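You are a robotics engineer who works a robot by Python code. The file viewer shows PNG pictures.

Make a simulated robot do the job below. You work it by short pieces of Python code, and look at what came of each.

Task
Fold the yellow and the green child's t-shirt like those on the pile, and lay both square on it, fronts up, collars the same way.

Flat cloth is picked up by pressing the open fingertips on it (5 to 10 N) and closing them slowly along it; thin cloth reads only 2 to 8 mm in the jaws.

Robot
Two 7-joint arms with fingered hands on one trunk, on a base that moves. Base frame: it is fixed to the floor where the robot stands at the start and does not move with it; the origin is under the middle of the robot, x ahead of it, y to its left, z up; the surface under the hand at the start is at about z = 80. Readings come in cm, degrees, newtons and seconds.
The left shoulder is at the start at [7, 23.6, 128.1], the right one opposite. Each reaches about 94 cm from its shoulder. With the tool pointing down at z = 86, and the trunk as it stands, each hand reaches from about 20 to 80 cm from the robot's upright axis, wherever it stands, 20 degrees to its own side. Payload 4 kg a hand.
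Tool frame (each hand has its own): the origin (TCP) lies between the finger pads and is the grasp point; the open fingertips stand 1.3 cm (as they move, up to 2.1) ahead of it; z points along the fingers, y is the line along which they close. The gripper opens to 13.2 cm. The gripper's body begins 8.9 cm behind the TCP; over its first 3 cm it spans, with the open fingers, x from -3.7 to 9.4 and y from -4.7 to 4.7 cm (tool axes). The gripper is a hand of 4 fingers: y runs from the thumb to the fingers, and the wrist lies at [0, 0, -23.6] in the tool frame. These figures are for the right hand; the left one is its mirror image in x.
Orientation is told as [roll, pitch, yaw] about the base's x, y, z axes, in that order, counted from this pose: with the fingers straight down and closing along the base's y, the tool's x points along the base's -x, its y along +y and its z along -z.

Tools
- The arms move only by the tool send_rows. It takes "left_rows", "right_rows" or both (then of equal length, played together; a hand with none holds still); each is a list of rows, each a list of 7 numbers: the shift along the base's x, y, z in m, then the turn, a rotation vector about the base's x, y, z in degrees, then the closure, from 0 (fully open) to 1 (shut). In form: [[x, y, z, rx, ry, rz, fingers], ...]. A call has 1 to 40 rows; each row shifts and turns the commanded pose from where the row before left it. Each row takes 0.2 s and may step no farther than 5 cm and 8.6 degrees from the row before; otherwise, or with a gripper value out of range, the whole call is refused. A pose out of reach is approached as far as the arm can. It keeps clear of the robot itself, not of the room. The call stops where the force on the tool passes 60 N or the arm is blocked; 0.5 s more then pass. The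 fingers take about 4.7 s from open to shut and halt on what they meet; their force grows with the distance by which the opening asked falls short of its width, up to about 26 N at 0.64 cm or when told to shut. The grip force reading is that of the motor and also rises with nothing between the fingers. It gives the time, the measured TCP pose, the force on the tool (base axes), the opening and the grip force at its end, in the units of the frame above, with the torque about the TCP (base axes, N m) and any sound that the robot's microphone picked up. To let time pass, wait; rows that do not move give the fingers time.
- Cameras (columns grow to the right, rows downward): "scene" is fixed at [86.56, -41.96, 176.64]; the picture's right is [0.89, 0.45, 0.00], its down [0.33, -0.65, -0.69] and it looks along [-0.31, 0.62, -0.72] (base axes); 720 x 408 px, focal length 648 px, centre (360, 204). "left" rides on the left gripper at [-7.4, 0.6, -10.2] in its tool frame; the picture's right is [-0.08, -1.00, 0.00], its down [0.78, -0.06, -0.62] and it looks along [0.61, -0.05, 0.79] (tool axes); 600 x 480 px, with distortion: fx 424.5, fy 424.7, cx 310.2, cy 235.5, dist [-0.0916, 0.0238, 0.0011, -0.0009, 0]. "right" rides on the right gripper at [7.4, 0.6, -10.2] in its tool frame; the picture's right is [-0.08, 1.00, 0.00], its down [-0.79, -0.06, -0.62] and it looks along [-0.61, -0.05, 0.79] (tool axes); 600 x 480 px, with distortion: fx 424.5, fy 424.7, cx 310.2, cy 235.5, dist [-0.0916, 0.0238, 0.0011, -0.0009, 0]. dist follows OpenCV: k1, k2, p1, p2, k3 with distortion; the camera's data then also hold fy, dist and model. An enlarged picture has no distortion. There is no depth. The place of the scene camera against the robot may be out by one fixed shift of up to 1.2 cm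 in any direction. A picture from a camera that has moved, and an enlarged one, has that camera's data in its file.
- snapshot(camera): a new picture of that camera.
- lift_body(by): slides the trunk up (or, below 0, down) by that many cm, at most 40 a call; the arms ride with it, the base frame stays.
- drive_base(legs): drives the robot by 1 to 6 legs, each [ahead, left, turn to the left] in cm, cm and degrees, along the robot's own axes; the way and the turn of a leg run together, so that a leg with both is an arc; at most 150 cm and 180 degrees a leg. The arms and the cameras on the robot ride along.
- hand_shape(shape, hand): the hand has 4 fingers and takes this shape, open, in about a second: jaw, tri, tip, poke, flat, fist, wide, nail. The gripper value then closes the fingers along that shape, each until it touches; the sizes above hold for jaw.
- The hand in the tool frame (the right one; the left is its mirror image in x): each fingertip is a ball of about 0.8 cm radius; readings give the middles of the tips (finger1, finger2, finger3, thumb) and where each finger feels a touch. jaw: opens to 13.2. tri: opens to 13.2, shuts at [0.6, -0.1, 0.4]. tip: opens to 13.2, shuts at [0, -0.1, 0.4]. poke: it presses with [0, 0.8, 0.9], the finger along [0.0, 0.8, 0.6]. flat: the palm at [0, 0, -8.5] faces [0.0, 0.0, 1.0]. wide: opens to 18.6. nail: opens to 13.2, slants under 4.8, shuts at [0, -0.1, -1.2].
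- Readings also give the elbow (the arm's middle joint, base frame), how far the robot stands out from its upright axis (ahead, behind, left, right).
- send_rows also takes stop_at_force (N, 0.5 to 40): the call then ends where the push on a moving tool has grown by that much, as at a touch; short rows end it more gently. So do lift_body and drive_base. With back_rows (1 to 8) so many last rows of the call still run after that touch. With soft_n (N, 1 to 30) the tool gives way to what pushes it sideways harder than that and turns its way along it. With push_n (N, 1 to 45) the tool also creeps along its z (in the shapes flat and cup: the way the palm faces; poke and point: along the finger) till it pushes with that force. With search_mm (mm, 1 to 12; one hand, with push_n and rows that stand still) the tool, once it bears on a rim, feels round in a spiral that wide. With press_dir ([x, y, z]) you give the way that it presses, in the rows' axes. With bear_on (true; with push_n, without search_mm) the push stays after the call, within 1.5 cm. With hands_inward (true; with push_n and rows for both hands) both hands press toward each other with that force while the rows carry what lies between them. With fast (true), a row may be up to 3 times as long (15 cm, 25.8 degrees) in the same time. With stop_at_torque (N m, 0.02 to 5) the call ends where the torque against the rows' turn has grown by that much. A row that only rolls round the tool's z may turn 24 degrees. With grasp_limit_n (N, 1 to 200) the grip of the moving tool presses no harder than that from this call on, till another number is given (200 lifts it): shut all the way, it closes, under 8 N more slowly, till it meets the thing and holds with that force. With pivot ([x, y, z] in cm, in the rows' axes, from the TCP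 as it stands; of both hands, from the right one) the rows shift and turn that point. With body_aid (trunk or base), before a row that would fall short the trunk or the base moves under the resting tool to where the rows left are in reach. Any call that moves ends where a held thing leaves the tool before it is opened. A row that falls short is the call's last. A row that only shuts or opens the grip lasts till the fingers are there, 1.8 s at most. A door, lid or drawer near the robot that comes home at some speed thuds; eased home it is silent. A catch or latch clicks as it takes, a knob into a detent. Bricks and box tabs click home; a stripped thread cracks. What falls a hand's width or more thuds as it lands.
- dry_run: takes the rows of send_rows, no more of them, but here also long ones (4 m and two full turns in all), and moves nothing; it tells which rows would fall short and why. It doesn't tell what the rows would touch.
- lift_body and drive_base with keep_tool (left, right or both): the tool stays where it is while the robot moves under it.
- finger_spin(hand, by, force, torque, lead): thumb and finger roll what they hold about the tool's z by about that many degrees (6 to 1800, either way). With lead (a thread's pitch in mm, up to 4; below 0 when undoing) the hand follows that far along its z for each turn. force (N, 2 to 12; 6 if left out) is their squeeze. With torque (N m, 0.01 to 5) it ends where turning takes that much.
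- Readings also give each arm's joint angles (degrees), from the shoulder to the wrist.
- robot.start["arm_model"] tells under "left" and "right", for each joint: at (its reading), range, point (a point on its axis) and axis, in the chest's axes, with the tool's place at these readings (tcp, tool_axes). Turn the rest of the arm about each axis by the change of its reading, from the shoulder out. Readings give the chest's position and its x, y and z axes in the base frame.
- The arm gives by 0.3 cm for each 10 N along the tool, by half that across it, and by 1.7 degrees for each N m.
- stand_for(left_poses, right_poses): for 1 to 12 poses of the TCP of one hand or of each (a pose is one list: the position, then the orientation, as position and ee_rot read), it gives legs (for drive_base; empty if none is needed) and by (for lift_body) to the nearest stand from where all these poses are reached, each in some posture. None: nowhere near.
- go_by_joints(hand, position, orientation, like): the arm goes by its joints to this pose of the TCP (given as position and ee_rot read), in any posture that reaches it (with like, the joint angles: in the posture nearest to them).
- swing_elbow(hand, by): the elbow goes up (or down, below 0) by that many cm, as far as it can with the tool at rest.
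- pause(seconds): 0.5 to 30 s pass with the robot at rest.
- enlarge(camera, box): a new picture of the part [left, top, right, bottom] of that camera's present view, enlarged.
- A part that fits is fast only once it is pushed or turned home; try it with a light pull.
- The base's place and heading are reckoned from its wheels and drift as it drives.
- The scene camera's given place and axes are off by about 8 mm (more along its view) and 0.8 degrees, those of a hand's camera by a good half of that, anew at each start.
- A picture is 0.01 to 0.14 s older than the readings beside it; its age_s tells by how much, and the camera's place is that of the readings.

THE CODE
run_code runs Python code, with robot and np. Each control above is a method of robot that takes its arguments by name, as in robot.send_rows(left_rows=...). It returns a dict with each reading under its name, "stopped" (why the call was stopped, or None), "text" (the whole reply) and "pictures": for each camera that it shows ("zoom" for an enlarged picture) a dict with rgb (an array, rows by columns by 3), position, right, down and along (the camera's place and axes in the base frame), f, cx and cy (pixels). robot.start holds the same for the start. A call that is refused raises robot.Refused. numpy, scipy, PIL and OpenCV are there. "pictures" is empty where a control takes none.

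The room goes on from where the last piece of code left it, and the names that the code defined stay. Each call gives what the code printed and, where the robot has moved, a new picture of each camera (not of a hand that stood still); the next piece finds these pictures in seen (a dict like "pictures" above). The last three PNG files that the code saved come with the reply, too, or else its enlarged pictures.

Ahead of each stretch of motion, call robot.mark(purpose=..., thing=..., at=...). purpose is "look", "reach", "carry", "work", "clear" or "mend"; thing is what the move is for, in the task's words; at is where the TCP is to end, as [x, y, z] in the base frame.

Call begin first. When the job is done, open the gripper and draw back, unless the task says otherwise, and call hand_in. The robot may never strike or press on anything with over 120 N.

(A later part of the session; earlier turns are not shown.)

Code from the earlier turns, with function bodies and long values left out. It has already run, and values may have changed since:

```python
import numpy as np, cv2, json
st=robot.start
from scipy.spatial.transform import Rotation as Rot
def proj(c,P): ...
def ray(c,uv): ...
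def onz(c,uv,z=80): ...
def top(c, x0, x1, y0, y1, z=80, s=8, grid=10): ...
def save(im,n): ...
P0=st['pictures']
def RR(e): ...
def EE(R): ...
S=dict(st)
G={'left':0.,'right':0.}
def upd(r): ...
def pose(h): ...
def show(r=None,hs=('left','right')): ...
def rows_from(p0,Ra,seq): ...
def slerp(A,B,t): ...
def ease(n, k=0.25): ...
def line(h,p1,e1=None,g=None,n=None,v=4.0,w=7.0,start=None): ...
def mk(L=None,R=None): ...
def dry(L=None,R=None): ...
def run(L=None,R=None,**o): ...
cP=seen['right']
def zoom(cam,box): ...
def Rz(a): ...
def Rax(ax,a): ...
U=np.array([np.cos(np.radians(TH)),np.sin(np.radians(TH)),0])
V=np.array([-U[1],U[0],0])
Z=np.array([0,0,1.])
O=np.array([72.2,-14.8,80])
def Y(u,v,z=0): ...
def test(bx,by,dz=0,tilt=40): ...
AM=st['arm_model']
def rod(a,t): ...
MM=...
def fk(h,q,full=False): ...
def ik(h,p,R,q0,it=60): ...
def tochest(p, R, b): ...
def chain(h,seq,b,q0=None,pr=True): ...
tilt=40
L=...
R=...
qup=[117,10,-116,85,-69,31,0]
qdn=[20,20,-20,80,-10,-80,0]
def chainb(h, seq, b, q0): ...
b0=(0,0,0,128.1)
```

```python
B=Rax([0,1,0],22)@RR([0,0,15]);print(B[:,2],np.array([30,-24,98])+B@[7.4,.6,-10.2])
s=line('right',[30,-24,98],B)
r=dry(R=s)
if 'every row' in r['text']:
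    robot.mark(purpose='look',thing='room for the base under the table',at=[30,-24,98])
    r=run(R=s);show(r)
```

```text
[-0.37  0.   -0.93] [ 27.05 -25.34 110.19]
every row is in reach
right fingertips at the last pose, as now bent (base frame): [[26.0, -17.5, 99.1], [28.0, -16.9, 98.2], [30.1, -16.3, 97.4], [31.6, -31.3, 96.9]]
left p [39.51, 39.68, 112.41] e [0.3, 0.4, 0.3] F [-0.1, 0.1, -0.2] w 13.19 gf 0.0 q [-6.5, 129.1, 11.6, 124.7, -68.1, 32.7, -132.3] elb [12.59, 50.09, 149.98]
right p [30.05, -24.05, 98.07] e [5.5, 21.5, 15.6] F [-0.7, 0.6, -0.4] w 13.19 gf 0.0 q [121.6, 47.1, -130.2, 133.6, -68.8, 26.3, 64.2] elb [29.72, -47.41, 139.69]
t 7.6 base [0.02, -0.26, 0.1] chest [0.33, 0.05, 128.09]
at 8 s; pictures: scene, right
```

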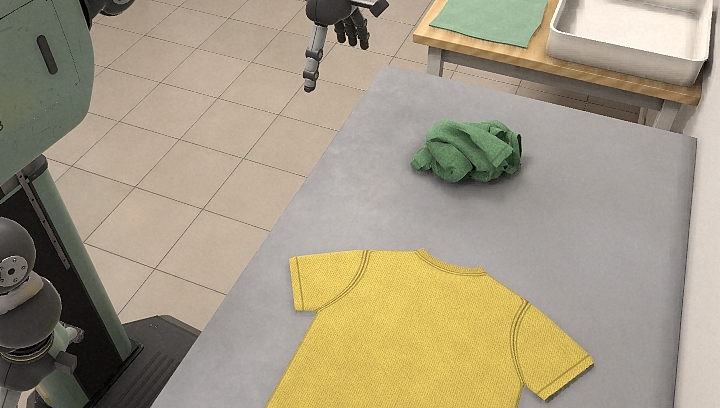

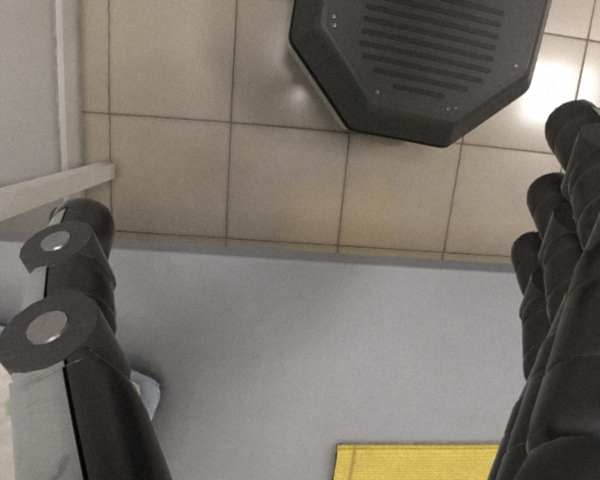

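```python
cU=seen['right']
print('leg',onz(cU,[[114,166],[114,180]],0),'hem corner',onz(cU,[[337,445],[500,445]]),'edge',onz(cU,[[120,245],[510,268]]))
def foldposes(side,tilt):
    s=side
    L=[(Y(s*27,36,7),RR([0,0,94.5-s*28])),(Y(s*27,36,1.5),RR([0,0,94.5-s*28])),(Y(s*10,36,14),RR([0,0,94.5])),(Y(-s*7,36,2.5),Rax(V,-s*tilt)@RR([0,0,94.5+s*28]))]
    R=[(Y(s*18,3,7),RR([0,0,94.5])),(Y(s*18,3,1.5),RR([0,0,94.5])),(Y(s*10,3,8),RR([0,0,94.5])),(Y(s*2,3,2.5),Rax(V,-s*tilt)@RR([0,0,94.5]))]
    return L,R
qL=[120,30,-120,120,-69,20,0]
for side,bs in((-1,[(x,y,0,z) for x in(12,16,20,24) for y in(-4,4) for z in(128,136)]),(1,[(x,y,0,z) for x in(26,30,34) for y in(0,8) for z in(128,134)])):
    L,R=foldposes(side,28)
    for b in bs:
        o=chain('left',L,b,qL,pr=False);o2=chain('right',R,b,qL,pr=False)
        print(side,b,[f"{m:.0f}" if e<.3 else 'X' for e,m,q in o],[f"{m:.0f}" if e<.3 else 'X' for e,m,q in o2])
```

```text
leg [[ 46.82 -66.4    0.  ]
 [ 50.45 -66.22   0.  ]] hem corner [[ 54.39 -16.43  80.  ]
 [ 53.09  -0.98  80.  ]] edge [[ 38.34 -35.82  80.  ]
 [ 35.86  -5.71  80.  ]]
-1 (12, -4, 0, 128) ['4', '11', '13', 'X'] ['17', '17', '17', 'X']
-1 (12, -4, 0, 136) ['15', '19', '15', 'X'] ['17', '18', '17', 'X']
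-1 (12, 4, 0, 128) ['6', '13', '15', 'X'] ['15', '16', '16', 'X']
-1 (12, 4, 0, 136) ['15', '17', '16', 'X'] ['17', '19', '17', 'X']
-1 (16, -4, 0, 128) ['X', '5', '12', 'X'] ['17', '17', '17', 'X']
-1 (16, -4, 0, 136) ['9', '18', '14', 'X'] ['17', '18', '17', 'X']
-1 (16, 4, 0, 128) ['0', '8', '15', 'X'] ['15', '16', '16', '2']
-1 (16, 4, 0, 136) ['12', '16', '16', 'X'] ['16', '18', '17', 'X']
-1 (20, -4, 0, 128) ['X', '0', '12', 'X'] ['15', '16', '17', '11']
-1 (20, -4, 0, 136) ['5', '14', '14', 'X'] ['16', '17', '17', '3']
-1 (20, 4, 0, 128) ['X', '3', '15', 'X'] ['11', '15', '15', '9']
-1 (20, 4, 0, 136) ['7', '15', '16', 'X'] ['16', '18', '17', '9']
-1 (24, -4, 0, 128) ['X', 'X', '6', '8'] ['9', '16', '17', '13']
-1 (24, -4, 0, 136) ['1', '11', '13', '2'] ['16', '16', '17', '11']
-1 (24, 4, 0, 128) ['X', 'X', '7', '10'] ['4', '11', '15', '11']
-1 (24, 4, 0, 136) ['4', '13', '15', '3'] ['15', '17', '16', '11']
1 (26, 0, 0, 128) ['15', '8', '14', '7'] ['15', '15', '16', '19']
1 (26, 0, 0, 134) ['6', 'X', '15', '15'] ['15', '16', '17', '32']
1 (26, 8, 0, 128) ['13', '0', '16', '8'] ['15', '16', '15', '22']
1 (26, 8, 0, 134) ['X', 'X', '16', '7'] ['16', '17', '17', '30']
1 (30, 0, 0, 128) ['14', '15', '14', '3'] ['16', '16', '17', '16']
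1 (30, 0, 0, 134) ['16', '18', '15', '12'] ['17', '17', '17', '28']
1 (30, 8, 0, 128) ['14', '15', '16', '5'] ['15', '17', '15', '16']
1 (30, 8, 0, 134) ['15', '20', '16', '3'] ['17', '18', '17', '24']
1 (34, 0, 0, 128) ['15', '16', '13', 'X'] ['16', '17', '17', '12']
1 (34, 0, 0, 134) ['17', '18', '15', '10'] ['17', '18', '17', '23']
1 (34, 8, 0, 128) ['15', '16', '16', 'X'] ['16', '17', '15', '11']
1 (34, 8, 0, 134) ['16', '18', '16', 'X'] ['17', '19', '17', '19']
at 8 s; pictures: none, as the robot has not moved
```

```python
robot.mark(purpose='reach',thing='yellow t-shirt, near sleeve and hem corner',at=[54,-13,88])
r=upd(robot.lift_body(by=7))
r=upd(robot.drive_base(legs=[[22,0,0]]));print(r['text'])
def base(): return (*S['robot x, y, heading'],S['chest position'][2])
for z in(7,10,13):
    o=chain('left',[(Y(-27,36,z),RR([0,0,122]))],base(),qL);print(o[0][2])
```

```text
clock: 11.6
left_position: [62.16, 39.69, 119.42]
left_ee_rot: [0.3, 0.4, 0.4]
left_force: [-0.2, 0.4, 0.3]
left_moment: [-0.06, -0.03, -0.01]
left_grip_width: 13.19
left_grip_force: 0.0
left_shape: jaw
left_fingertips: [[-2.32, 7.33, 0.47], [0.01, 7.49, 0.5], [2.31, 7.43, 0.58], [0.05, -7.64, 0.39]]
left_joint angles: [-6.3, 129.1, 11.6, 124.8, -68.2, 32.7, -132.2]
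left_elbow: [35.1, 50.09, 157.0]
right_position: [52.82, -24.06, 105.02]
right_ee_rot: [5.5, 21.6, 15.8]
right_force: [-0.5, 0.3, -0.4]
right_moment: [-0.04, -0.06, 0.01]
right_grip_width: 13.19
right_grip_force: 0.1
right_shape: jaw
right_fingertips: [[2.25, 7.35, 0.45], [0.09, 7.35, 0.53], [-2.3, 7.36, 0.54], [0.02, -7.45, 0.38]]
right_joint angles: [121.7, 47.1, -130.5, 133.6, -68.7, 26.3, 64.2]
right_elbow: [52.49, -47.39, 146.71]
trunk travel left (down, up): [-83.0, 11.0]
robot x, y, heading: [22.7, -0.34, 0.2]
stands out: [50.0, 29.0, 59.0, 55.0]
chest position: [23.12, 0.01, 135.11]
chest axes: [[1.0, 0.0024, -0.0034], [-0.0024, 1.0, -0.0004], [0.0034, 0.0004, 1.0]]
l (22.7, -0.34, 0.2, 135.11)   1j4
[  71.28   39.81 -122.46  142.74  -72.4   -43.61   41.92]
l (22.7, -0.34, 0.2, 135.11) X 4.2
[  78.9    36.71 -125.1   144.    -73.37  -39.66   49.9 ]
l (22.7, -0.34, 0.2, 135.11) X 9.8
[  86.1    35.23 -125.58  144.    -73.98  -34.8    55.96]
at 12 s; pictures: scene, right, left
```

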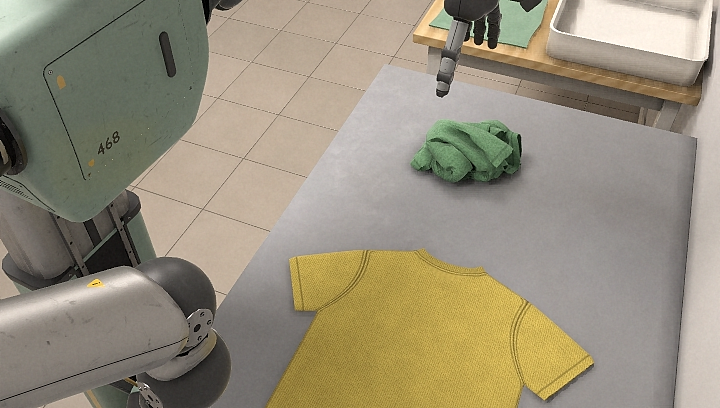

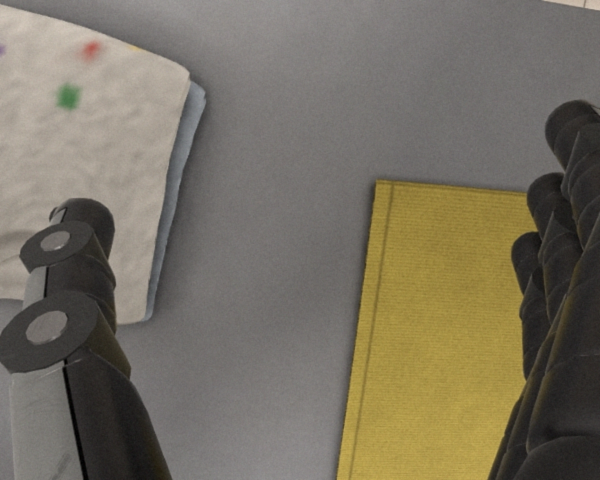

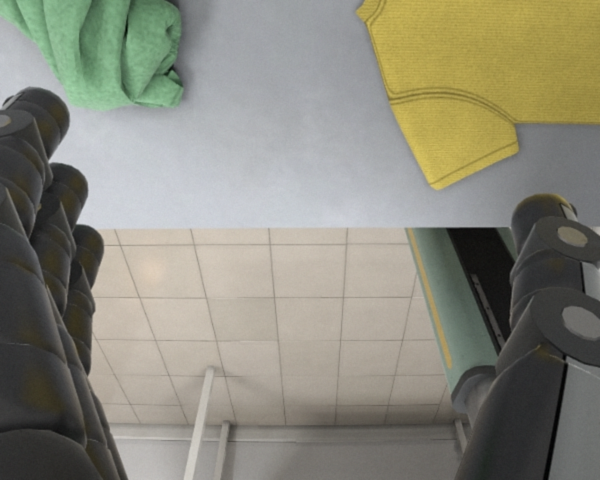

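```python
cP2=seen['right'];cL2=seen['left']
print('hem',onz(cP2,[[376,180],[525,192],[337,478]]))
print('sleeve',onz(cL2,[[436,190],[518,153],[515,123],[356,12],[598,124]]))
def tri(obs):
    A=np.zeros((3,3));b=np.zeros(3)
    for c,uv in obs:
        d=ray(c,uv)[0];d/=np.linalg.norm(d);M=np.eye(3)-np.outer(d,d);A+=M;b+=M@np.array(c['position'])
    P=np.linalg.solve(A,b);return P,[np.round(proj(c,P)[0]-uv,1) for c,uv in obs]
print('green dot',tri([(cP,[236.5,203]),(cP2,[68,97])]))
print('red dot',tri([(cP,[211,188]),(cP2,[92,49])]))
print('hem corner',tri([(cP,[311,4]),(cP2,[376,180]),(cU,[337,445]),(P0['right'],[85,17])]))
tp=np.array([54,27,99.]);o=chain('left',[(tp,RR([0,0,115]))],base(),qL);print(o[0][2])
robot.mark(purpose='reach',thing='yellow t-shirt, near sleeve',at=list(tp))
try:
    r=upd(robot.go_by_joints(hand='left',position=list(tp),orientation=[0,0,115],like=[float(a) for a in o[0][2]]));show(r)
except robot.Refused as e: print('refused',e)
```

```text
hem [[ 54.25 -16.32  80.  ]
 [ 52.99  -2.02  80.  ]
 [ 88.02 -13.47  80.  ]]
sleeve [[39.96 20.65 80.  ]
 [46.67 11.22 80.  ]
 [50.69 13.18 80.  ]
 [61.27 34.97 80.  ]
 [51.82  2.22 80.  ]]
green dot (array([ 51.21, -41.44,  83.88]), [array([0., 0.]), array([ 0., -0.])])
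red dot (array([ 47.65, -39.51,  84.65]), [array([-0.4, -0.1]), array([-0.1,  0.8])])
hem corner (array([ 54.14, -16.37,  80.03]), [array([-0.9, -1.5]), array([-0.2, -1.2]), array([ 1.2, -1.9]), array([-1.1,  5.6])])
l (22.7, -0.34, 0.2, 135.11)   0j4
[ 102.92   63.4  -118.17  143.51  -75.31   -9.51   12.24]
left p [54.07, 27.02, 98.96] e [0.1, 0.0, 115.1] F [0.0, 0.0, -0.1] w 13.19 gf 0.0 q [105.2, 62.9, -120.5, 144.0, -74.3, -9.5, 12.9] elb [47.49, 53.19, 138.4]
right p [52.75, -24.06, 105.05] e [5.5, 21.5, 15.8] F [-0.6, 0.2, -0.4] w 13.19 gf 0.1 q [121.7, 47.0, -130.6, 133.6, -68.6, 26.1, 64.2] elb [52.5, -47.31, 146.82]
t 16.8 base [22.68, -0.34, 0.2] chest [23.02, -0.01, 135.18]
at 17 s; pictures: scene, left
```

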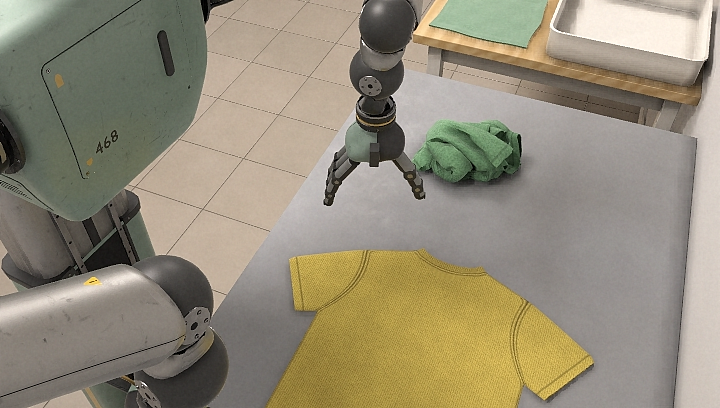

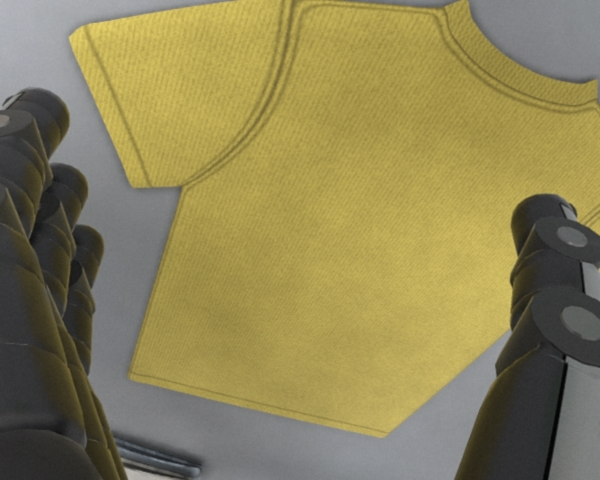

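```python
cL3=seen['left']
print(onz(cL3,[[68,38],[132,187],[182,188],[130,378],[385,436],[468,0],[597,80]]))
A_=np.array([40.0,20.65,80]);B_=np.array([46.7,11.2,80]);d=(B_-A_)/np.linalg.norm(B_-A_);n=np.array([-d[1],d[0],0])
gL=A_+3.3*d+1.8*n; yawL=np.degrees(np.arctan2(n[1],n[0]))+90
gR=np.array([54.25,-16.35,80])+3.0*V+1.8*U
print(gL,yawL,gR)
L=line('left',gL+[0,0,5.2],[0,0,yawL],g=.72,n=19);R=line('right',gR+[0,0,5.2],[0,0,94.5],g=.72,n=19)
r=dry(L,R)
```

```text
[[ 39.51  20.21  80.  ]
 [ 46.53  10.88  80.  ]
 [ 50.17  12.79  80.  ]
 [ 53.31 -16.47  80.  ]
 [ 88.88 -12.83  80.  ]
 [ 60.96  34.78  80.  ]
 [ 72.32  35.75  80.  ]]
[43.38 19.   80.  ] 125.33643905269943 [ 55.81 -13.22  80.  ]
left hand would fall short: row 4 (row 4: joint 4, 5 at its end (1 is at the shoulder); short by 1.2 cm and 1.0 degrees; another posture of the arm reaches the last pose; with body_aid the robot looks for a place from which the rows are in reach)
left fingertips at the last pose, as now bent (base frame): [[36.0, 16.6, 84.7], [37.3, 14.7, 84.7], [38.7, 12.8, 84.7], [49.6, 23.4, 84.8]]
right fingertips at the last pose, as now bent (base frame): [[48.6, -16.1, 84.7], [48.4, -13.8, 84.7], [48.3, -11.6, 84.7], [63.3, -12.7, 84.8]]
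at 17 s; pictures: scene
```

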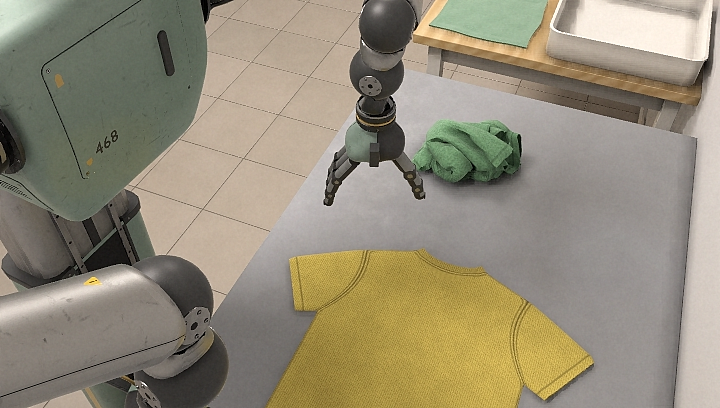

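```python
def bez(h,ctrl,e1=None,g=None,n=None,start=None,v=4.0,w=7.0):
    p0,A=pose(h) if start is None else start[:2]
    g0=G[h] if start is None else start[2]
    B=A if e1 is None else (RR(e1) if np.ndim(e1)==1 else e1);g=g0 if g is None else g
    C=[p0]+[np.array(c,float) for c in ctrl]
    ts=np.linspace(0,1,200);P=np.array(C)[None].repeat(200,0)
    while P.shape[1]>1: P=P[:,:-1]*(1-ts)[:,None,None]+P[:,1:]*ts[:,None,None]
    P=P[:,0];sl=np.r_[0,np.cumsum(np.linalg.norm(np.diff(P,axis=0),axis=1))]
    if n is None: n=int(np.ceil(max(sl[-1]/v,np.linalg.norm(Rot.from_matrix(B@A.T).as_rotvec(degrees=True))/w,1)*1.2))
    return [(np.array([np.interp(t*sl[-1],sl,P[:,k]) for k in range(3)]),slerp(A,B,t),g0+(g-g0)*t) for t in ease(n)]
L=bez('left',[[53,25,87],gL+[0,0,5.2]],[0,0,yawL],g=.72,n=19)
r=dry(L,R)
if 'every row' in r['text']:
    robot.mark(purpose='reach',thing='yellow t-shirt, near cuff and hem corner',at=list(gL+[0,0,2]))
    r=run(L,R);print(r['text'])
```

```text
every row is in reach
left fingertips at the last pose, as now bent (base frame): [[36.0, 16.6, 84.7], [37.3, 14.7, 84.7], [38.6, 12.8, 84.7], [49.5, 23.4, 84.9]]
right fingertips at the last pose, as now bent (base frame): [[48.6, -16.1, 84.7], [48.4, -13.8, 84.7], [48.3, -11.6, 84.7], [63.3, -12.7, 84.8]]
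clock: 21.1
left_position: [43.34, 19.01, 85.25]
left_ee_rot: [0.1, -0.1, 125.1]
left_force: [0.1, 0.0, 0.0]
left_moment: [0.0, 0.01, 0.0]
left_grip_width: 3.6
left_grip_force: 0.1
left_shape: jaw
left_fingertips: [[-2.29, 2.47, 0.51], [0.01, 2.47, 0.42], [2.3, 2.49, 0.57], [0.07, -2.55, 0.27]]
left_joint angles: [73.0, 39.1, -126.4, 139.5, -66.2, -43.8, 40.3]
left_elbow: [56.3, 43.51, 124.99]
right_position: [55.87, -13.29, 85.21]
right_ee_rot: [0.2, 0.0, 94.5]
right_force: [0.1, 0.0, 0.0]
right_moment: [0.01, 0.02, 0.0]
right_grip_width: 3.54
right_grip_force: 0.1
right_shape: jaw
right_fingertips: [[2.31, 2.38, 0.57], [0.0, 2.37, 0.53], [-2.33, 2.37, 0.54], [0.04, -2.69, 0.23]]
right_joint angles: [86.4, 26.9, -126.9, 122.7, -57.8, -22.5, -4.0]
right_elbow: [61.7, -37.0, 131.21]
left joints allow a turn about the tool's z of: [210.0, -130.0]
right joints allow a turn about the tool's z of: [180.0, -170.0]
trunk travel left (down, up): [-83.0, 11.0]
robot x, y, heading: [22.68, -0.34, 0.2]
stands out: [46.0, 29.0, 52.0, 45.0]
chest position: [23.05, -0.02, 135.07]
chest axes: [[1.0, 0.0024, -0.003], [-0.0024, 1.0, -0.0002], [0.003, 0.0003, 1.0]]
at 21 s; pictures: scene, right, left
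```

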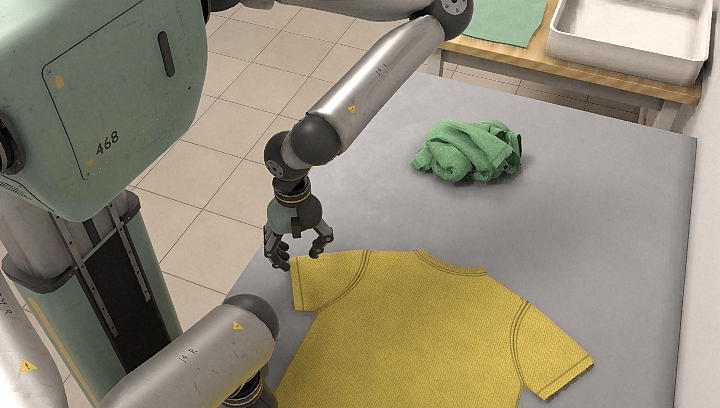

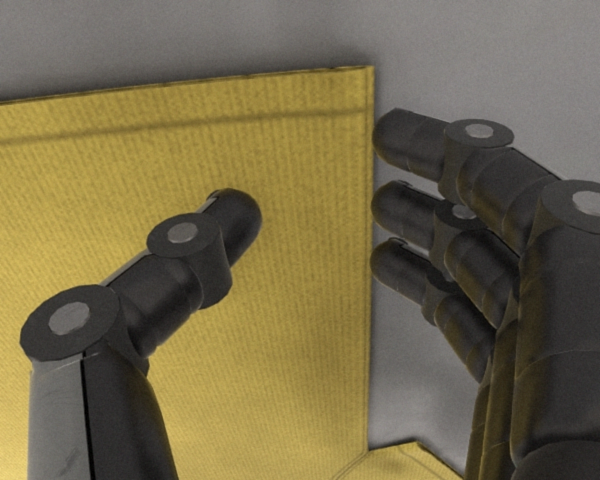

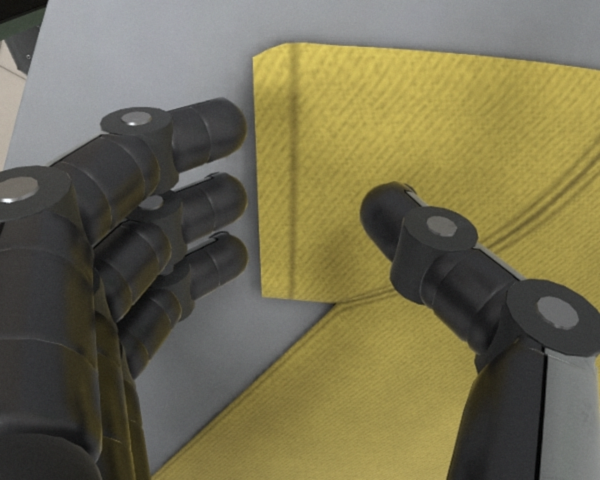

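```python
def tips(h):
    p,A=pose(h);return p+np.array(S[h+'_fingertips'])@A.T
print(onz(seen['right'],[[374,66],[370,250],[368,450]],80.3),tips('right'))
print(onz(seen['left'],[[253,58],[262,297]],80.3),tips('left'))
pl,_=pose('left');pr,_=pose('right')
L=line('left',[gL[0],gL[1],82.2],[0,0,yawL],n=3);R=line('right',[gR[0],gR[1],82.2],[0,0,94.5],n=3)
r=run(L,R);show(r)
def still(h,n,g=None):
    g=G[h] if g is None else g
    gs=np.linspace(G[h],g,n+1)[1:]
    return [[0,0,0,0,0,0,float(a)] for a in gs]
r=upd(robot.send_rows(left_rows=still('left',6),right_rows=still('right',6),push_n=7));print(r['text'])
```

```text
[[ 53.67 -16.41  80.3 ]
 [ 53.11  -8.08  80.3 ]
 [ 51.39  12.1   80.3 ]] [[ 53.68 -15.78  84.65]
 [ 53.51 -13.48  84.69]
 [ 53.32 -11.15  84.68]
 [ 58.55 -13.12  84.97]]
[[39.61 20.39 80.3 ]
 [46.73 11.02 80.3 ]] [[40.   19.46 84.75]
 [41.32 17.58 84.83]
 [42.62 15.7  84.68]
 [45.47 20.42 84.98]]
left p [43.35, 18.97, 82.17] e [-0.3, -0.1, 125.6] F [0.0, 0.2, 0.2] w 3.57 gf 0.1 q [66.1, 41.1, -123.6, 134.1, -63.6, -46.9, 32.8] elb [54.29, 44.42, 122.22]
right p [55.77, -13.22, 82.21] e [-0.1, -0.1, 94.4] F [0.2, -0.1, 0.0] w 3.74 gf 0.1 q [80.1, 27.8, -125.0, 118.6, -57.5, -26.1, -8.3] elb [60.89, -37.41, 127.92]
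t 22.3 base [22.68, -0.34, 0.2] chest [23.04, -0.02, 135.1]
clock: 24.0
left_position: [43.35, 19.0, 81.49]
left_ee_rot: [-0.5, 0.0, 125.6]
left_force: [-0.6, 0.6, 8.5]
left_mean force: [0.0, 0.24, 4.09]
left_moment: [0.08, -0.13, 0.03]
left_grip_width: 3.67
left_grip_force: 0.1
left_shape: jaw
left_fingertips: [[-2.32, 2.69, 0.57], [0.1, 2.76, 0.61], [2.34, 2.67, 0.62], [0.02, -2.77, 0.26]]
left_touch: [-, [-0.19, 2.58, 1.5], [2.04, 2.62, 1.48], -]
left_joint angles: [65.2, 41.3, -123.7, 132.9, -62.2, -47.5, 30.9]
left_elbow: [54.11, 44.49, 121.9]
right_position: [55.8, -13.18, 81.47]
right_ee_rot: [-0.6, -0.2, 94.4]
right_force: [0.2, -0.6, 7.3]
right_mean force: [0.19, -0.19, 3.23]
right_moment: [-0.03, -0.21, -0.02]
right_grip_width: 3.74
right_grip_force: 0.0
right_shape: jaw
right_fingertips: [[2.27, 2.56, 0.54], [0.0, 2.63, 0.53], [-2.29, 2.66, 0.54], [0.04, -2.71, 0.29]]
right_joint angles: [79.1, 27.6, -125.3, 117.5, -56.6, -27.0, -9.4]
right_elbow: [60.82, -37.31, 127.3]
left joints allow a turn about the tool's z of: [210.0, -140.0]
right joints allow a turn about the tool's z of: [190.0, -170.0]
trunk travel left (down, up): [-83.0, 11.0]
robot x, y, heading: [22.68, -0.34, 0.2]
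stands out: [46.0, 29.0, 52.0, 45.0]
chest position: [22.92, -0.03, 135.13]
chest axes: [[1.0, 0.0025, -0.002], [-0.0025, 1.0, -0.0002], [0.002, 0.0002, 1.0]]
at 24 s; pictures: scene, right, left
```

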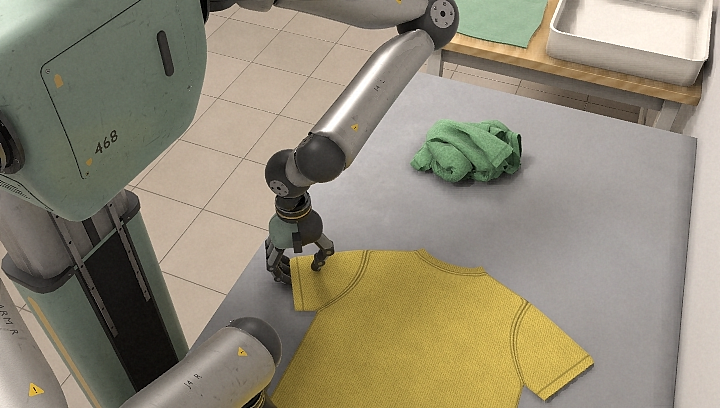

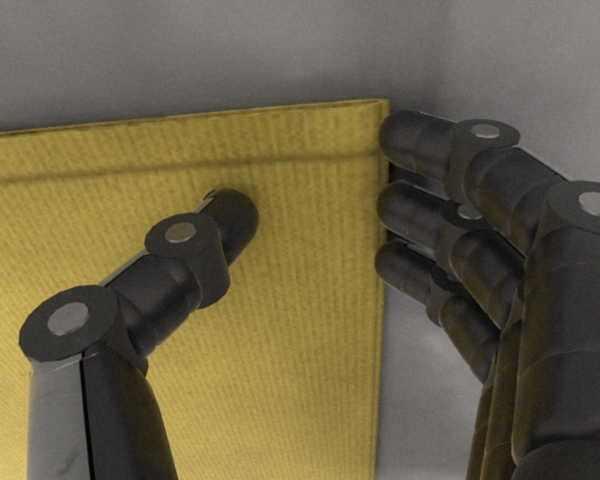

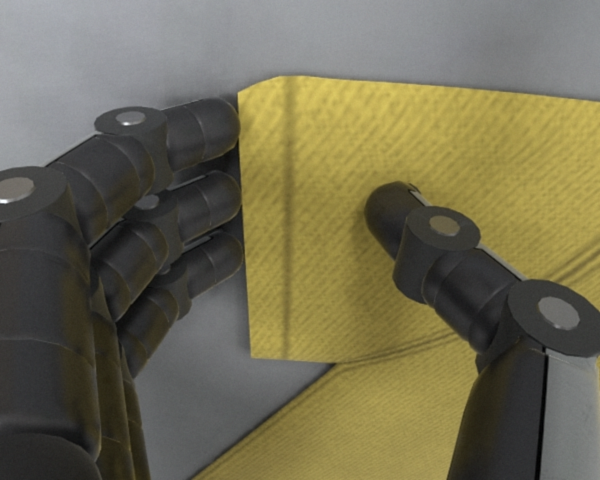

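```python
def pinch(hs,lean=None,n=10,push=7,**o):
    kw={}
    for h in hs:
        rows=[]
        if lean:
            ax=pose(h)[1][:,0]   # tool x; + lowers the fingers, - lowers the thumb
            rows+=[[0,0,0,*map(float,ax*lean/2),G[h]]]*2
        rows+=still(h,n,1.0)+[[0,0,0,0,0,0,1.0]]*2
        kw[h+'_rows']=rows
    r=upd(robot.send_rows(**kw,push_n=push,**o))
    for h in hs:G[h]=1.0
    return r
A=pose('right')[1];print((Rax(A[:,0],-3)@A@[0,-2.7,.3])[2],(A@[0,-2.7,.3])[2])
robot.mark(purpose='work',thing='yellow t-shirt, pinch near cuff and hem corner',at=list(pose('left')[0]))
r=pinch(['left','right'],lean=-2.5);print(r['text'])
```

```text
-0.4127985991728447 -0.2717080783471105
clock: 31.2
left_position: [43.39, 19.04, 81.32]
left_ee_rot: [2.5, 0.2, 125.7]
left_force: [1.3, 1.0, 6.4]
left_mean force: [-0.29, 0.09, 7.37]
left_moment: [0.02, 0.06, -0.02]
left_grip_width: 0.31
left_grip_force: 26.1
left_shape: jaw
left_fingertips: [[-2.29, -0.37, 0.01], [-0.02, 1.27, 0.48], [2.24, -0.19, -0.07], [-0.02, -0.43, 0.02]]
left_touch: [-, [-0.25, 1.09, 1.39], -, -]
left_joint angles: [65.2, 44.8, -122.8, 132.2, -58.3, -43.8, 24.4]
left_elbow: [52.9, 46.2, 122.5]
right_position: [55.8, -13.14, 81.35]
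right_ee_rot: [2.5, 0.0, 94.4]
right_force: [1.0, -0.3, 8.7]
right_mean force: [-0.41, -0.13, 7.32]
right_moment: [0.0, 0.07, 0.02]
right_grip_width: 0.03
right_grip_force: 26.1
right_shape: jaw
right_fingertips: [[2.31, -0.34, 0.0], [0.0, 1.17, 0.49], [-2.29, -0.16, 0.08], [-0.07, 0.18, -0.32]]
right_joint angles: [79.1, 27.3, -124.4, 115.4, -57.5, -22.6, -10.4]
right_elbow: [60.91, -37.09, 127.39]
left joints allow a turn about the tool's z of: [200.0, -150.0]
right joints allow a turn about the tool's z of: [190.0, -170.0]
trunk travel left (down, up): [-83.0, 11.0]
robot x, y, heading: [22.68, -0.34, 0.2]
stands out: [46.0, 29.0, 54.0, 45.0]
chest position: [22.99, 0.01, 135.12]
chest axes: [[1.0, 0.0024, -0.0025], [-0.0024, 1.0, -0.0005], [0.0025, 0.0005, 1.0]]
at 31 s; pictures: scene, right, left
```

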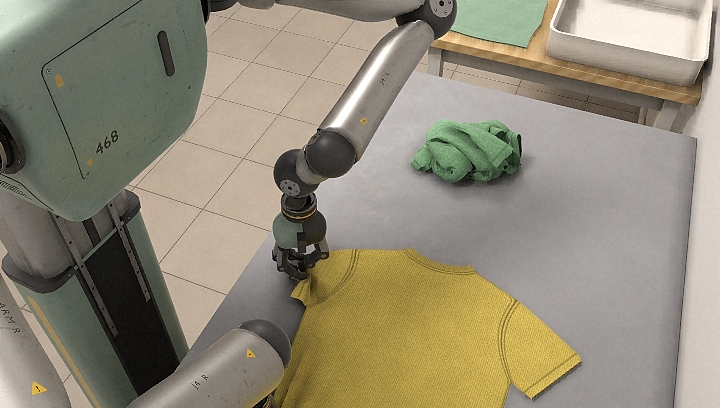

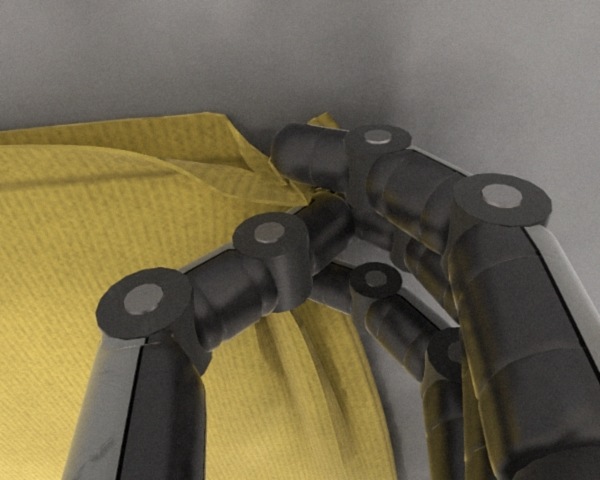

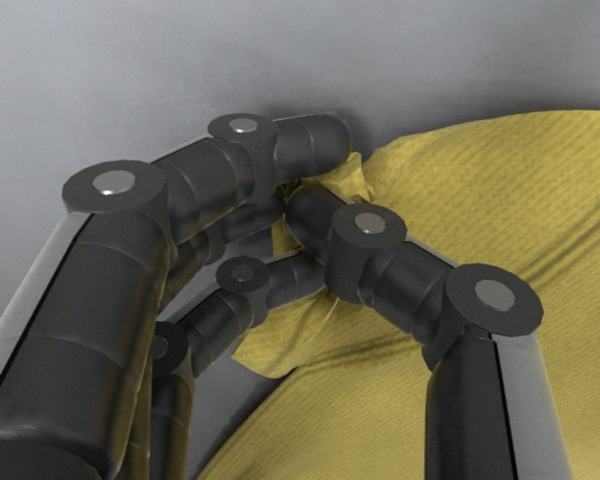

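```python
zs=zoom('scene',[250,204,610,408])
save(top(zs,30,105,-10,45,s=12,grid=5),'t1.png')
z=zoom('right',[200,80,440,272]);save(z['rgb'],'z1.png')
z=zoom('left',[200,100,440,292]);save(z['rgb'],'z2.png')
print(onz(seen['scene'],[[580,358],[532,398],[510,382],[412,247],[471,265]]))
```

```text
[[94.02 25.12 80.  ]
 [88.91 14.42 80.  ]
 [84.89 15.53 80.  ]
 [59.05 34.59 80.  ]
 [70.8  35.58 80.  ]]
at 31 s; pictures: t1.png, z1.png, z2.png
```

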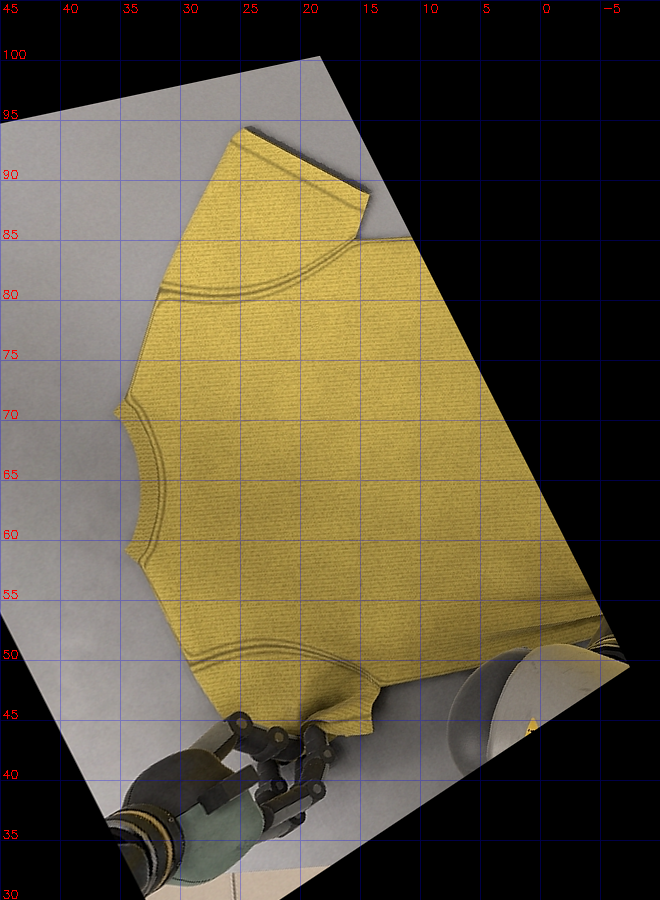

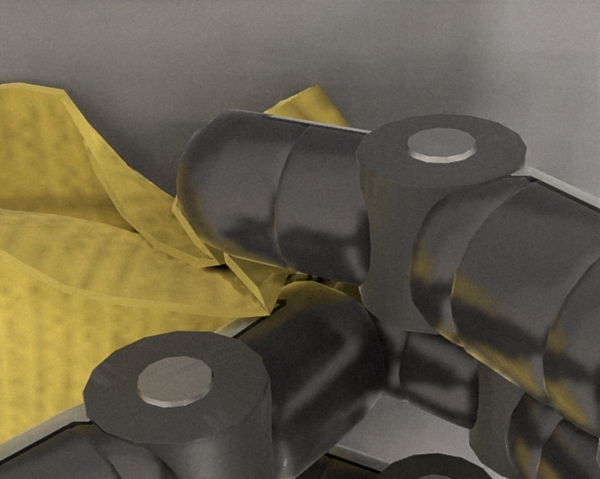

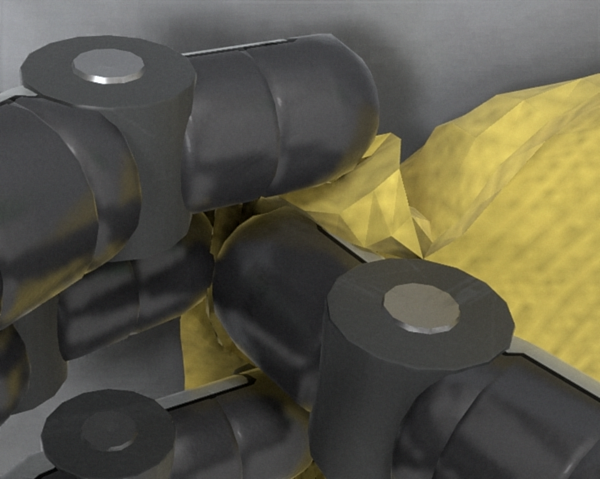

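```python
def intool(h,c,uv,x):
    p,A=pose(h);o=(np.array(c['position'])-p)@A;r=ray(c,uv)@A
    return o+r*((x-o[0])/r[:,:1])
print('thumb joints',intool('right',seen['right'],[[266,232],[143,298]],1.0))
print('finger joints',intool('right',seen['right'],[[377,135],[502,195]],3.3))
save(top(seen['right'],45,80,-22,10,z=80.3,s=16,grid=5),'t1.png')
def uvz(p): d=np.array(p)-O;return np.array([d@U,d@V,d@Z])
def arc(h,u1,v1,z1,hgt,B,n,Ux=None):
    p0,A=pose(h);a=uvz(p0);out=[]
    for t in ease(n,0.2):
        th=np.pi*t;s=(1-np.cos(th))/2
        out.append((Y(a[0]+(u1-a[0])*s,a[1]+(v1-a[1])*s,a[2]+(z1-a[2])*s+hgt*np.sin(th)),slerp(A,B,t),G[h]))
    return out
print(uvz(pose('left')[0]),uvz(pose('right')[0]))
L=arc('left',2.6,36.2,3.2,10.5,Rax(V,27)@RR([0,0,70]),22)
R=arc('right',-7.0,3.0,3.2,3.6,Rax(V,35)@RR([0,0,94.5]),22)
r=dry(L,R)
```

```text
thumb joints [[ 1.   -1.06 -1.76]
 [ 1.   -3.59 -3.85]]
finger joints [[ 3.3   1.68 -1.53]
 [ 3.3   3.49 -4.16]]
[-26.07  36.     1.32] [-16.22   2.94   1.35]
every row is in reach
left fingertips at the last pose, as now bent (base frame): [[72.9, 23.5, 82.4], [70.6, 21.9, 83.0], [71.4, 19.3, 83.3], [72.3, 21.3, 82.8]]
right fingertips at the last pose, as now bent (base frame): [[65.4, -14.7, 82.8], [63.7, -12.5, 83.2], [64.9, -10.1, 82.7], [65.0, -12.4, 83.3]]
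at 31 s; pictures: scene, t1.png
```

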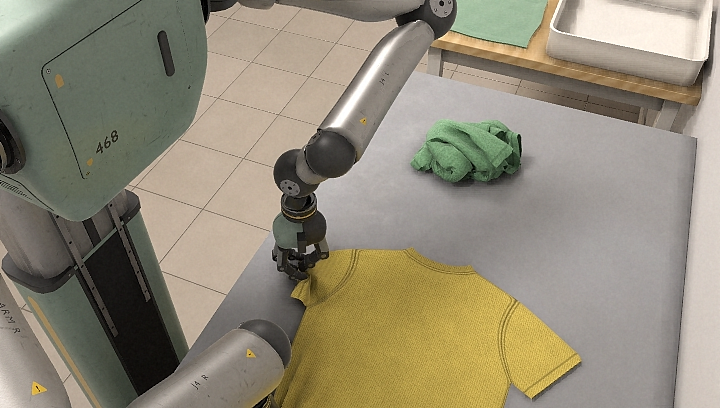

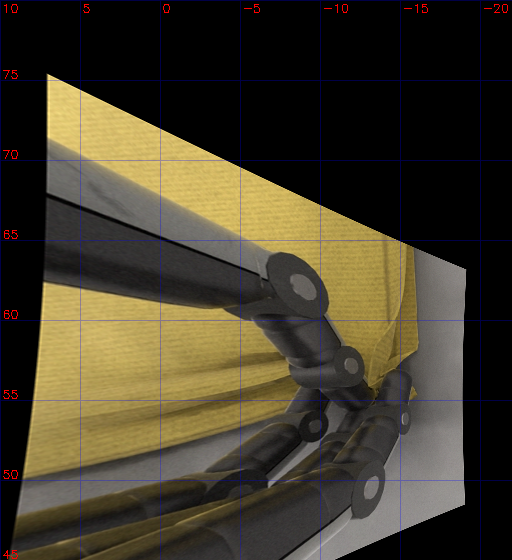

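```python
robot.mark(purpose='work',thing='yellow t-shirt, fold near side over',at=list(L[-1][0]))
r=run(L[:11],R[:11]);show(r)
```

```text
STOPPED stopped in row 10 (right hand): the held thing left the tool; the commanded pose is now the measured one
STOPPED stopped in row 10 (right hand): the held thing left the tool; the commanded pose is now the measured one
left p [53.21, 19.89, 91.78] e [12.4, 1.7, 103.8] F [0.2, 0.3, -0.3] w 0.0 gf 26.4 q [85.9, 49.9, -113.2, 129.6, -68.9, -6.3, 0.2] elb [54.0, 48.29, 132.21]
right p [58.94, -12.93, 85.23] e [15.4, -0.1, 94.5] F [-0.5, 0.3, -0.2] w 0.0 gf 14.8 q [83.9, 25.6, -119.7, 105.5, -64.1, 1.0, -16.3] elb [61.9, -36.09, 130.19]
t 33.6 base [22.68, -0.34, 0.2] chest [23.11, 0.0, 135.15]
at 34 s; pictures: scene, right, left
```

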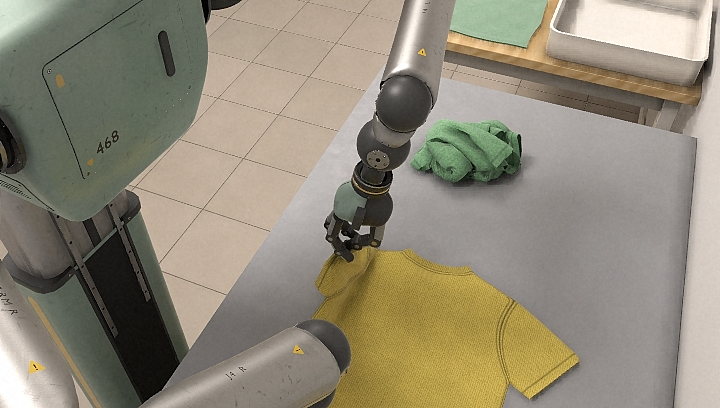

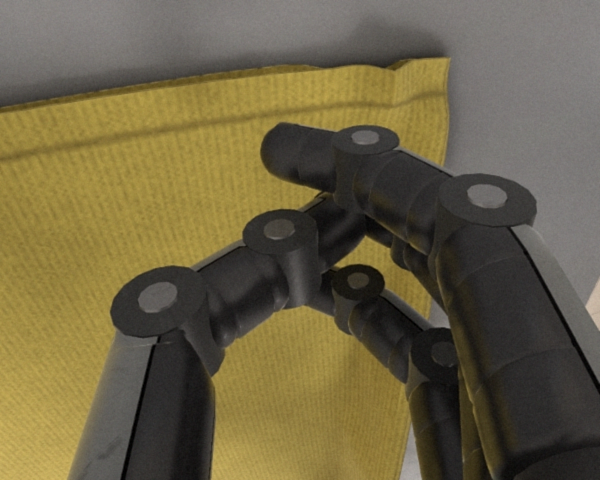

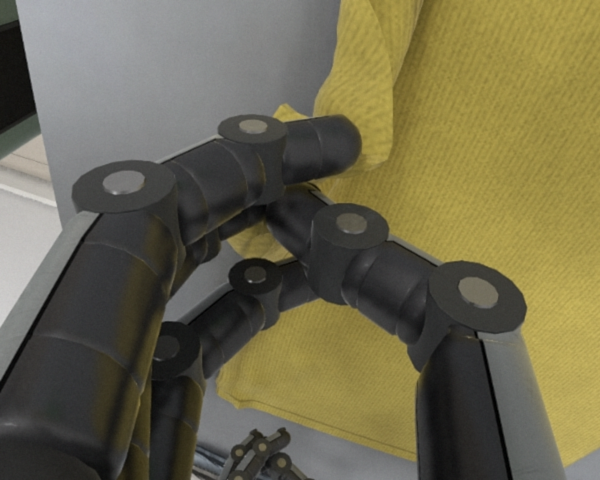

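```python
print(S['left_fingertips'],S['right_fingertips'])
c=seen['right']
pts=onz(c,[[451,58],[447,180],[435,300],[402,478],[0,105],[200,72]],80.4);print(pts,[uvz(p) for p in pts])
z=zoom('left',[190,80,430,272]);save(z['rgb'],'z2.png')
zs=zoom('scene',[270,200,470,313]);save(zs['rgb'],'z1.png')
```

```text
[[-2.24, -0.6, -0.09], [-0.03, 1.57, 0.62], [2.3, -0.59, -0.04], [0.04, 0.11, -0.1]] [[2.27, -0.72, -0.01], [-0.08, 1.24, 0.69], [-2.22, -0.76, -0.02], [0.0, 0.42, -0.22]]
[[ 52.03 -16.03  80.4 ]
 [ 51.1  -10.53  80.4 ]
 [ 50.14  -2.45  80.4 ]
 [ 48.47  22.49  80.4 ]
 [ 67.75 -15.8   80.4 ]
 [ 61.42 -16.16  80.4 ]] [array([-20.21,   0.36,   0.4 ]), array([-20.7 ,   5.92,   0.4 ]), array([-21.03,  14.04,   0.4 ]), array([-20.73,  39.04,   0.4 ]), array([-4.51, -0.65,  0.4 ]), array([-10.86,  -0.51,   0.4 ])]
at 34 s; pictures: z2.png, z1.png
```

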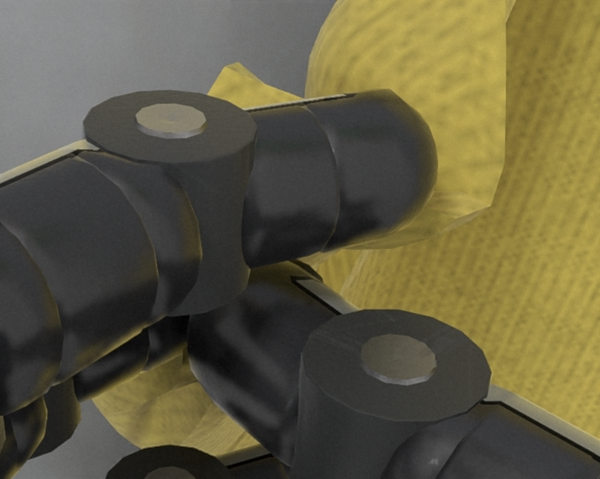

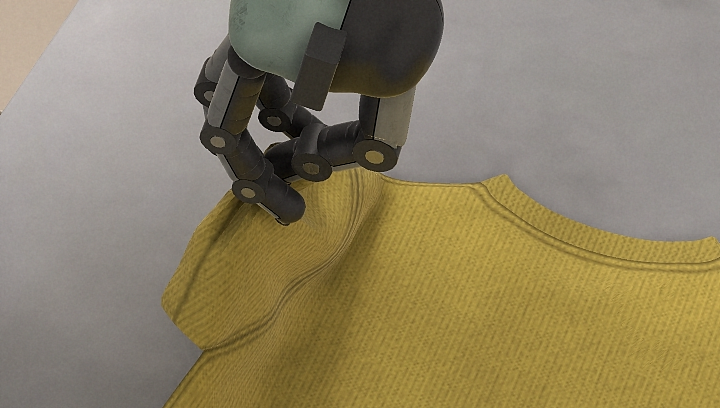

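```python
G['right']=1.0
tp=Y(-19.2,5.2,2.3)
Bq=RR([0,0,4.5]);Bq=Rax(Bq[:,0],-2.5)@Bq
R=bez('right',[Y(-17,4.5,6),Y(-19.2,5.2,5),tp],Bq,g=0.62,n=15)
r=dry(None,R)
robot.mark(purpose='mend',thing='yellow t-shirt, pinch the near hem corner again',at=list(tp))
r=run(None,R);show(r)
r=upd(robot.send_rows(right_rows=still('right',5),push_n=7));show(r,['right']);print(S['right_fingertips'],S['right_moment'])
```

```text
every row is in reach
right fingertips at the last pose, as now bent (base frame): [[50.3, -11.0, 81.8], [52.5, -10.1, 81.6], [54.9, -10.7, 81.9], [52.6, -11.5, 82.1]]
left p [53.22, 19.89, 91.8] e [12.4, 1.7, 103.9] F [-0.2, -0.2, -0.3] w 0.0 gf 26.0 q [85.9, 49.9, -113.2, 129.6, -68.9, -6.4, 0.2] elb [54.0, 48.29, 132.21]
right p [52.66, -11.09, 82.25] e [2.3, 0.0, 4.2] F [0.0, 0.1, 0.1] w 4.9 gf 0.0 q [69.4, 30.7, -113.9, 121.0, -65.6, -32.5, 82.2] elb [58.59, -38.8, 123.01]
t 37.6 base [22.68, -0.34, 0.2] chest [23.09, 0.0, 135.18]
right p [52.66, -11.09, 81.57] e [2.0, 0.0, 4.4] F [-0.7, 0.0, 8.0] w 4.96 gf 0.1 q [68.6, 30.2, -114.2, 119.7, -65.1, -32.9, 81.2] elb [58.59, -38.49, 122.5]
t 39.0 base [22.68, -0.34, 0.2] chest [23.01, 0.02, 135.18]
[[2.33, 3.34, 0.46], [0.04, 3.33, 0.51], [-2.33, 3.3, 0.49], [0.0, -3.45, 0.29]] [-0.31, -0.04, -0.02]
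at 39 s; pictures: scene, right
```

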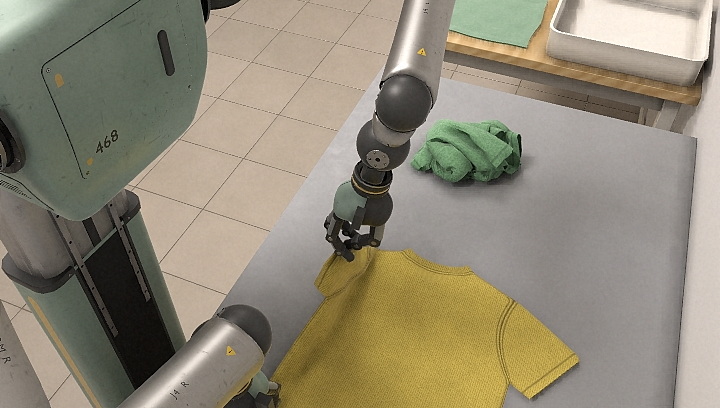

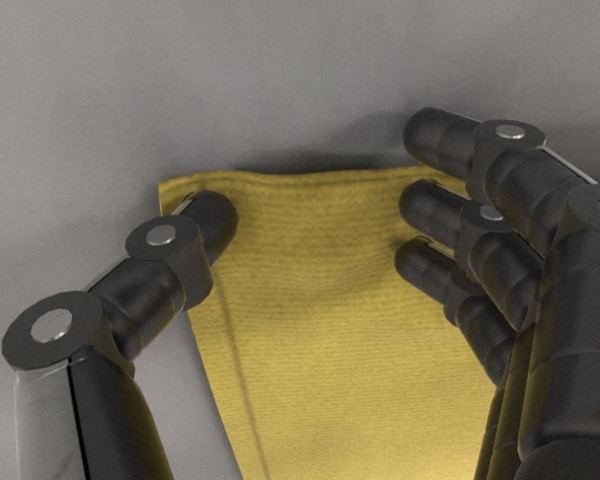

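```python
ax=pose('right')[1][:,0]
rows=[[0,0,0,*map(float,ax*0.7),G['right']]]*2+still('right',7,0.87)
r=upd(robot.send_rows(right_rows=rows,push_n=7,grasp_limit_n=12));G['right']=.87
show(r,['right']);print(S['right_fingertips'],S['right_moment'])
```

```text
right p [52.64, -10.9, 81.36] e [1.4, -0.1, 4.6] F [-0.9, 1.6, 9.4] w 1.5 gf 2.2 q [68.4, 29.3, -114.2, 119.2, -65.8, -33.2, 81.9] elb [58.71, -37.99, 122.29]
t 43.1 base [22.68, -0.34, 0.2] chest [22.99, 0.04, 135.18]
[[2.34, 1.49, 0.45], [-0.09, 1.56, 0.3], [-2.34, 1.49, 0.37], [0.07, -1.13, 0.08]] [0.13, -0.08, 0.03]
at 43 s; pictures: scene, right
```

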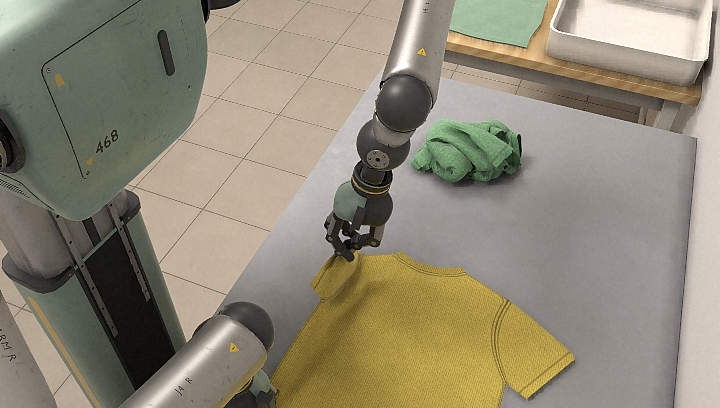

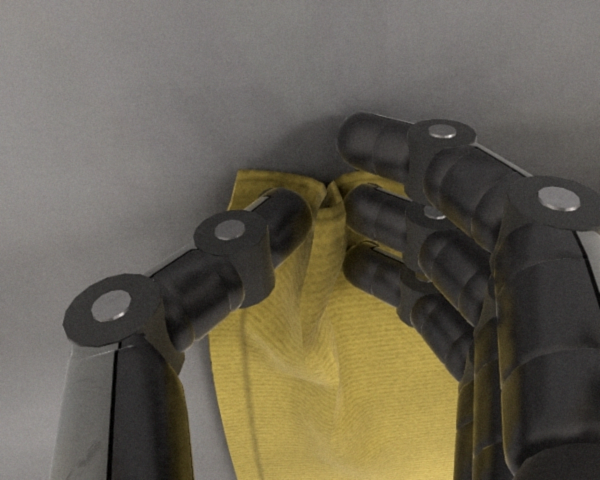

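```python
r=upd(robot.send_rows(right_rows=still('right',3,1.0)+[[0,0,0,0,0,0,1.0]]*2,push_n=5));G['right']=1.
show(r,['right']);print(S['right_fingertips'],S['right_moment'])
zs=zoom('scene',[250,204,610,408])
save(top(zs,30,105,-10,45,s=12,grid=5),'t1.png')
```

```text
right p [52.65, -11.03, 81.41] e [1.3, 0.0, 4.5] F [-0.5, 0.7, 7.1] w 0.61 gf 12.0 q [68.4, 29.4, -114.2, 119.3, -66.0, -33.1, 82.1] elb [58.69, -38.12, 122.39]
t 44.6 base [22.68, -0.34, 0.2] chest [23.01, 0.01, 135.18]
[[2.34, 0.59, 0.28], [-0.01, 1.36, 0.43], [-2.28, 0.81, 0.27], [-0.02, -0.58, 0.13]] [0.06, -0.04, 0.01]
at 45 s; pictures: scene, right, t1.png
```

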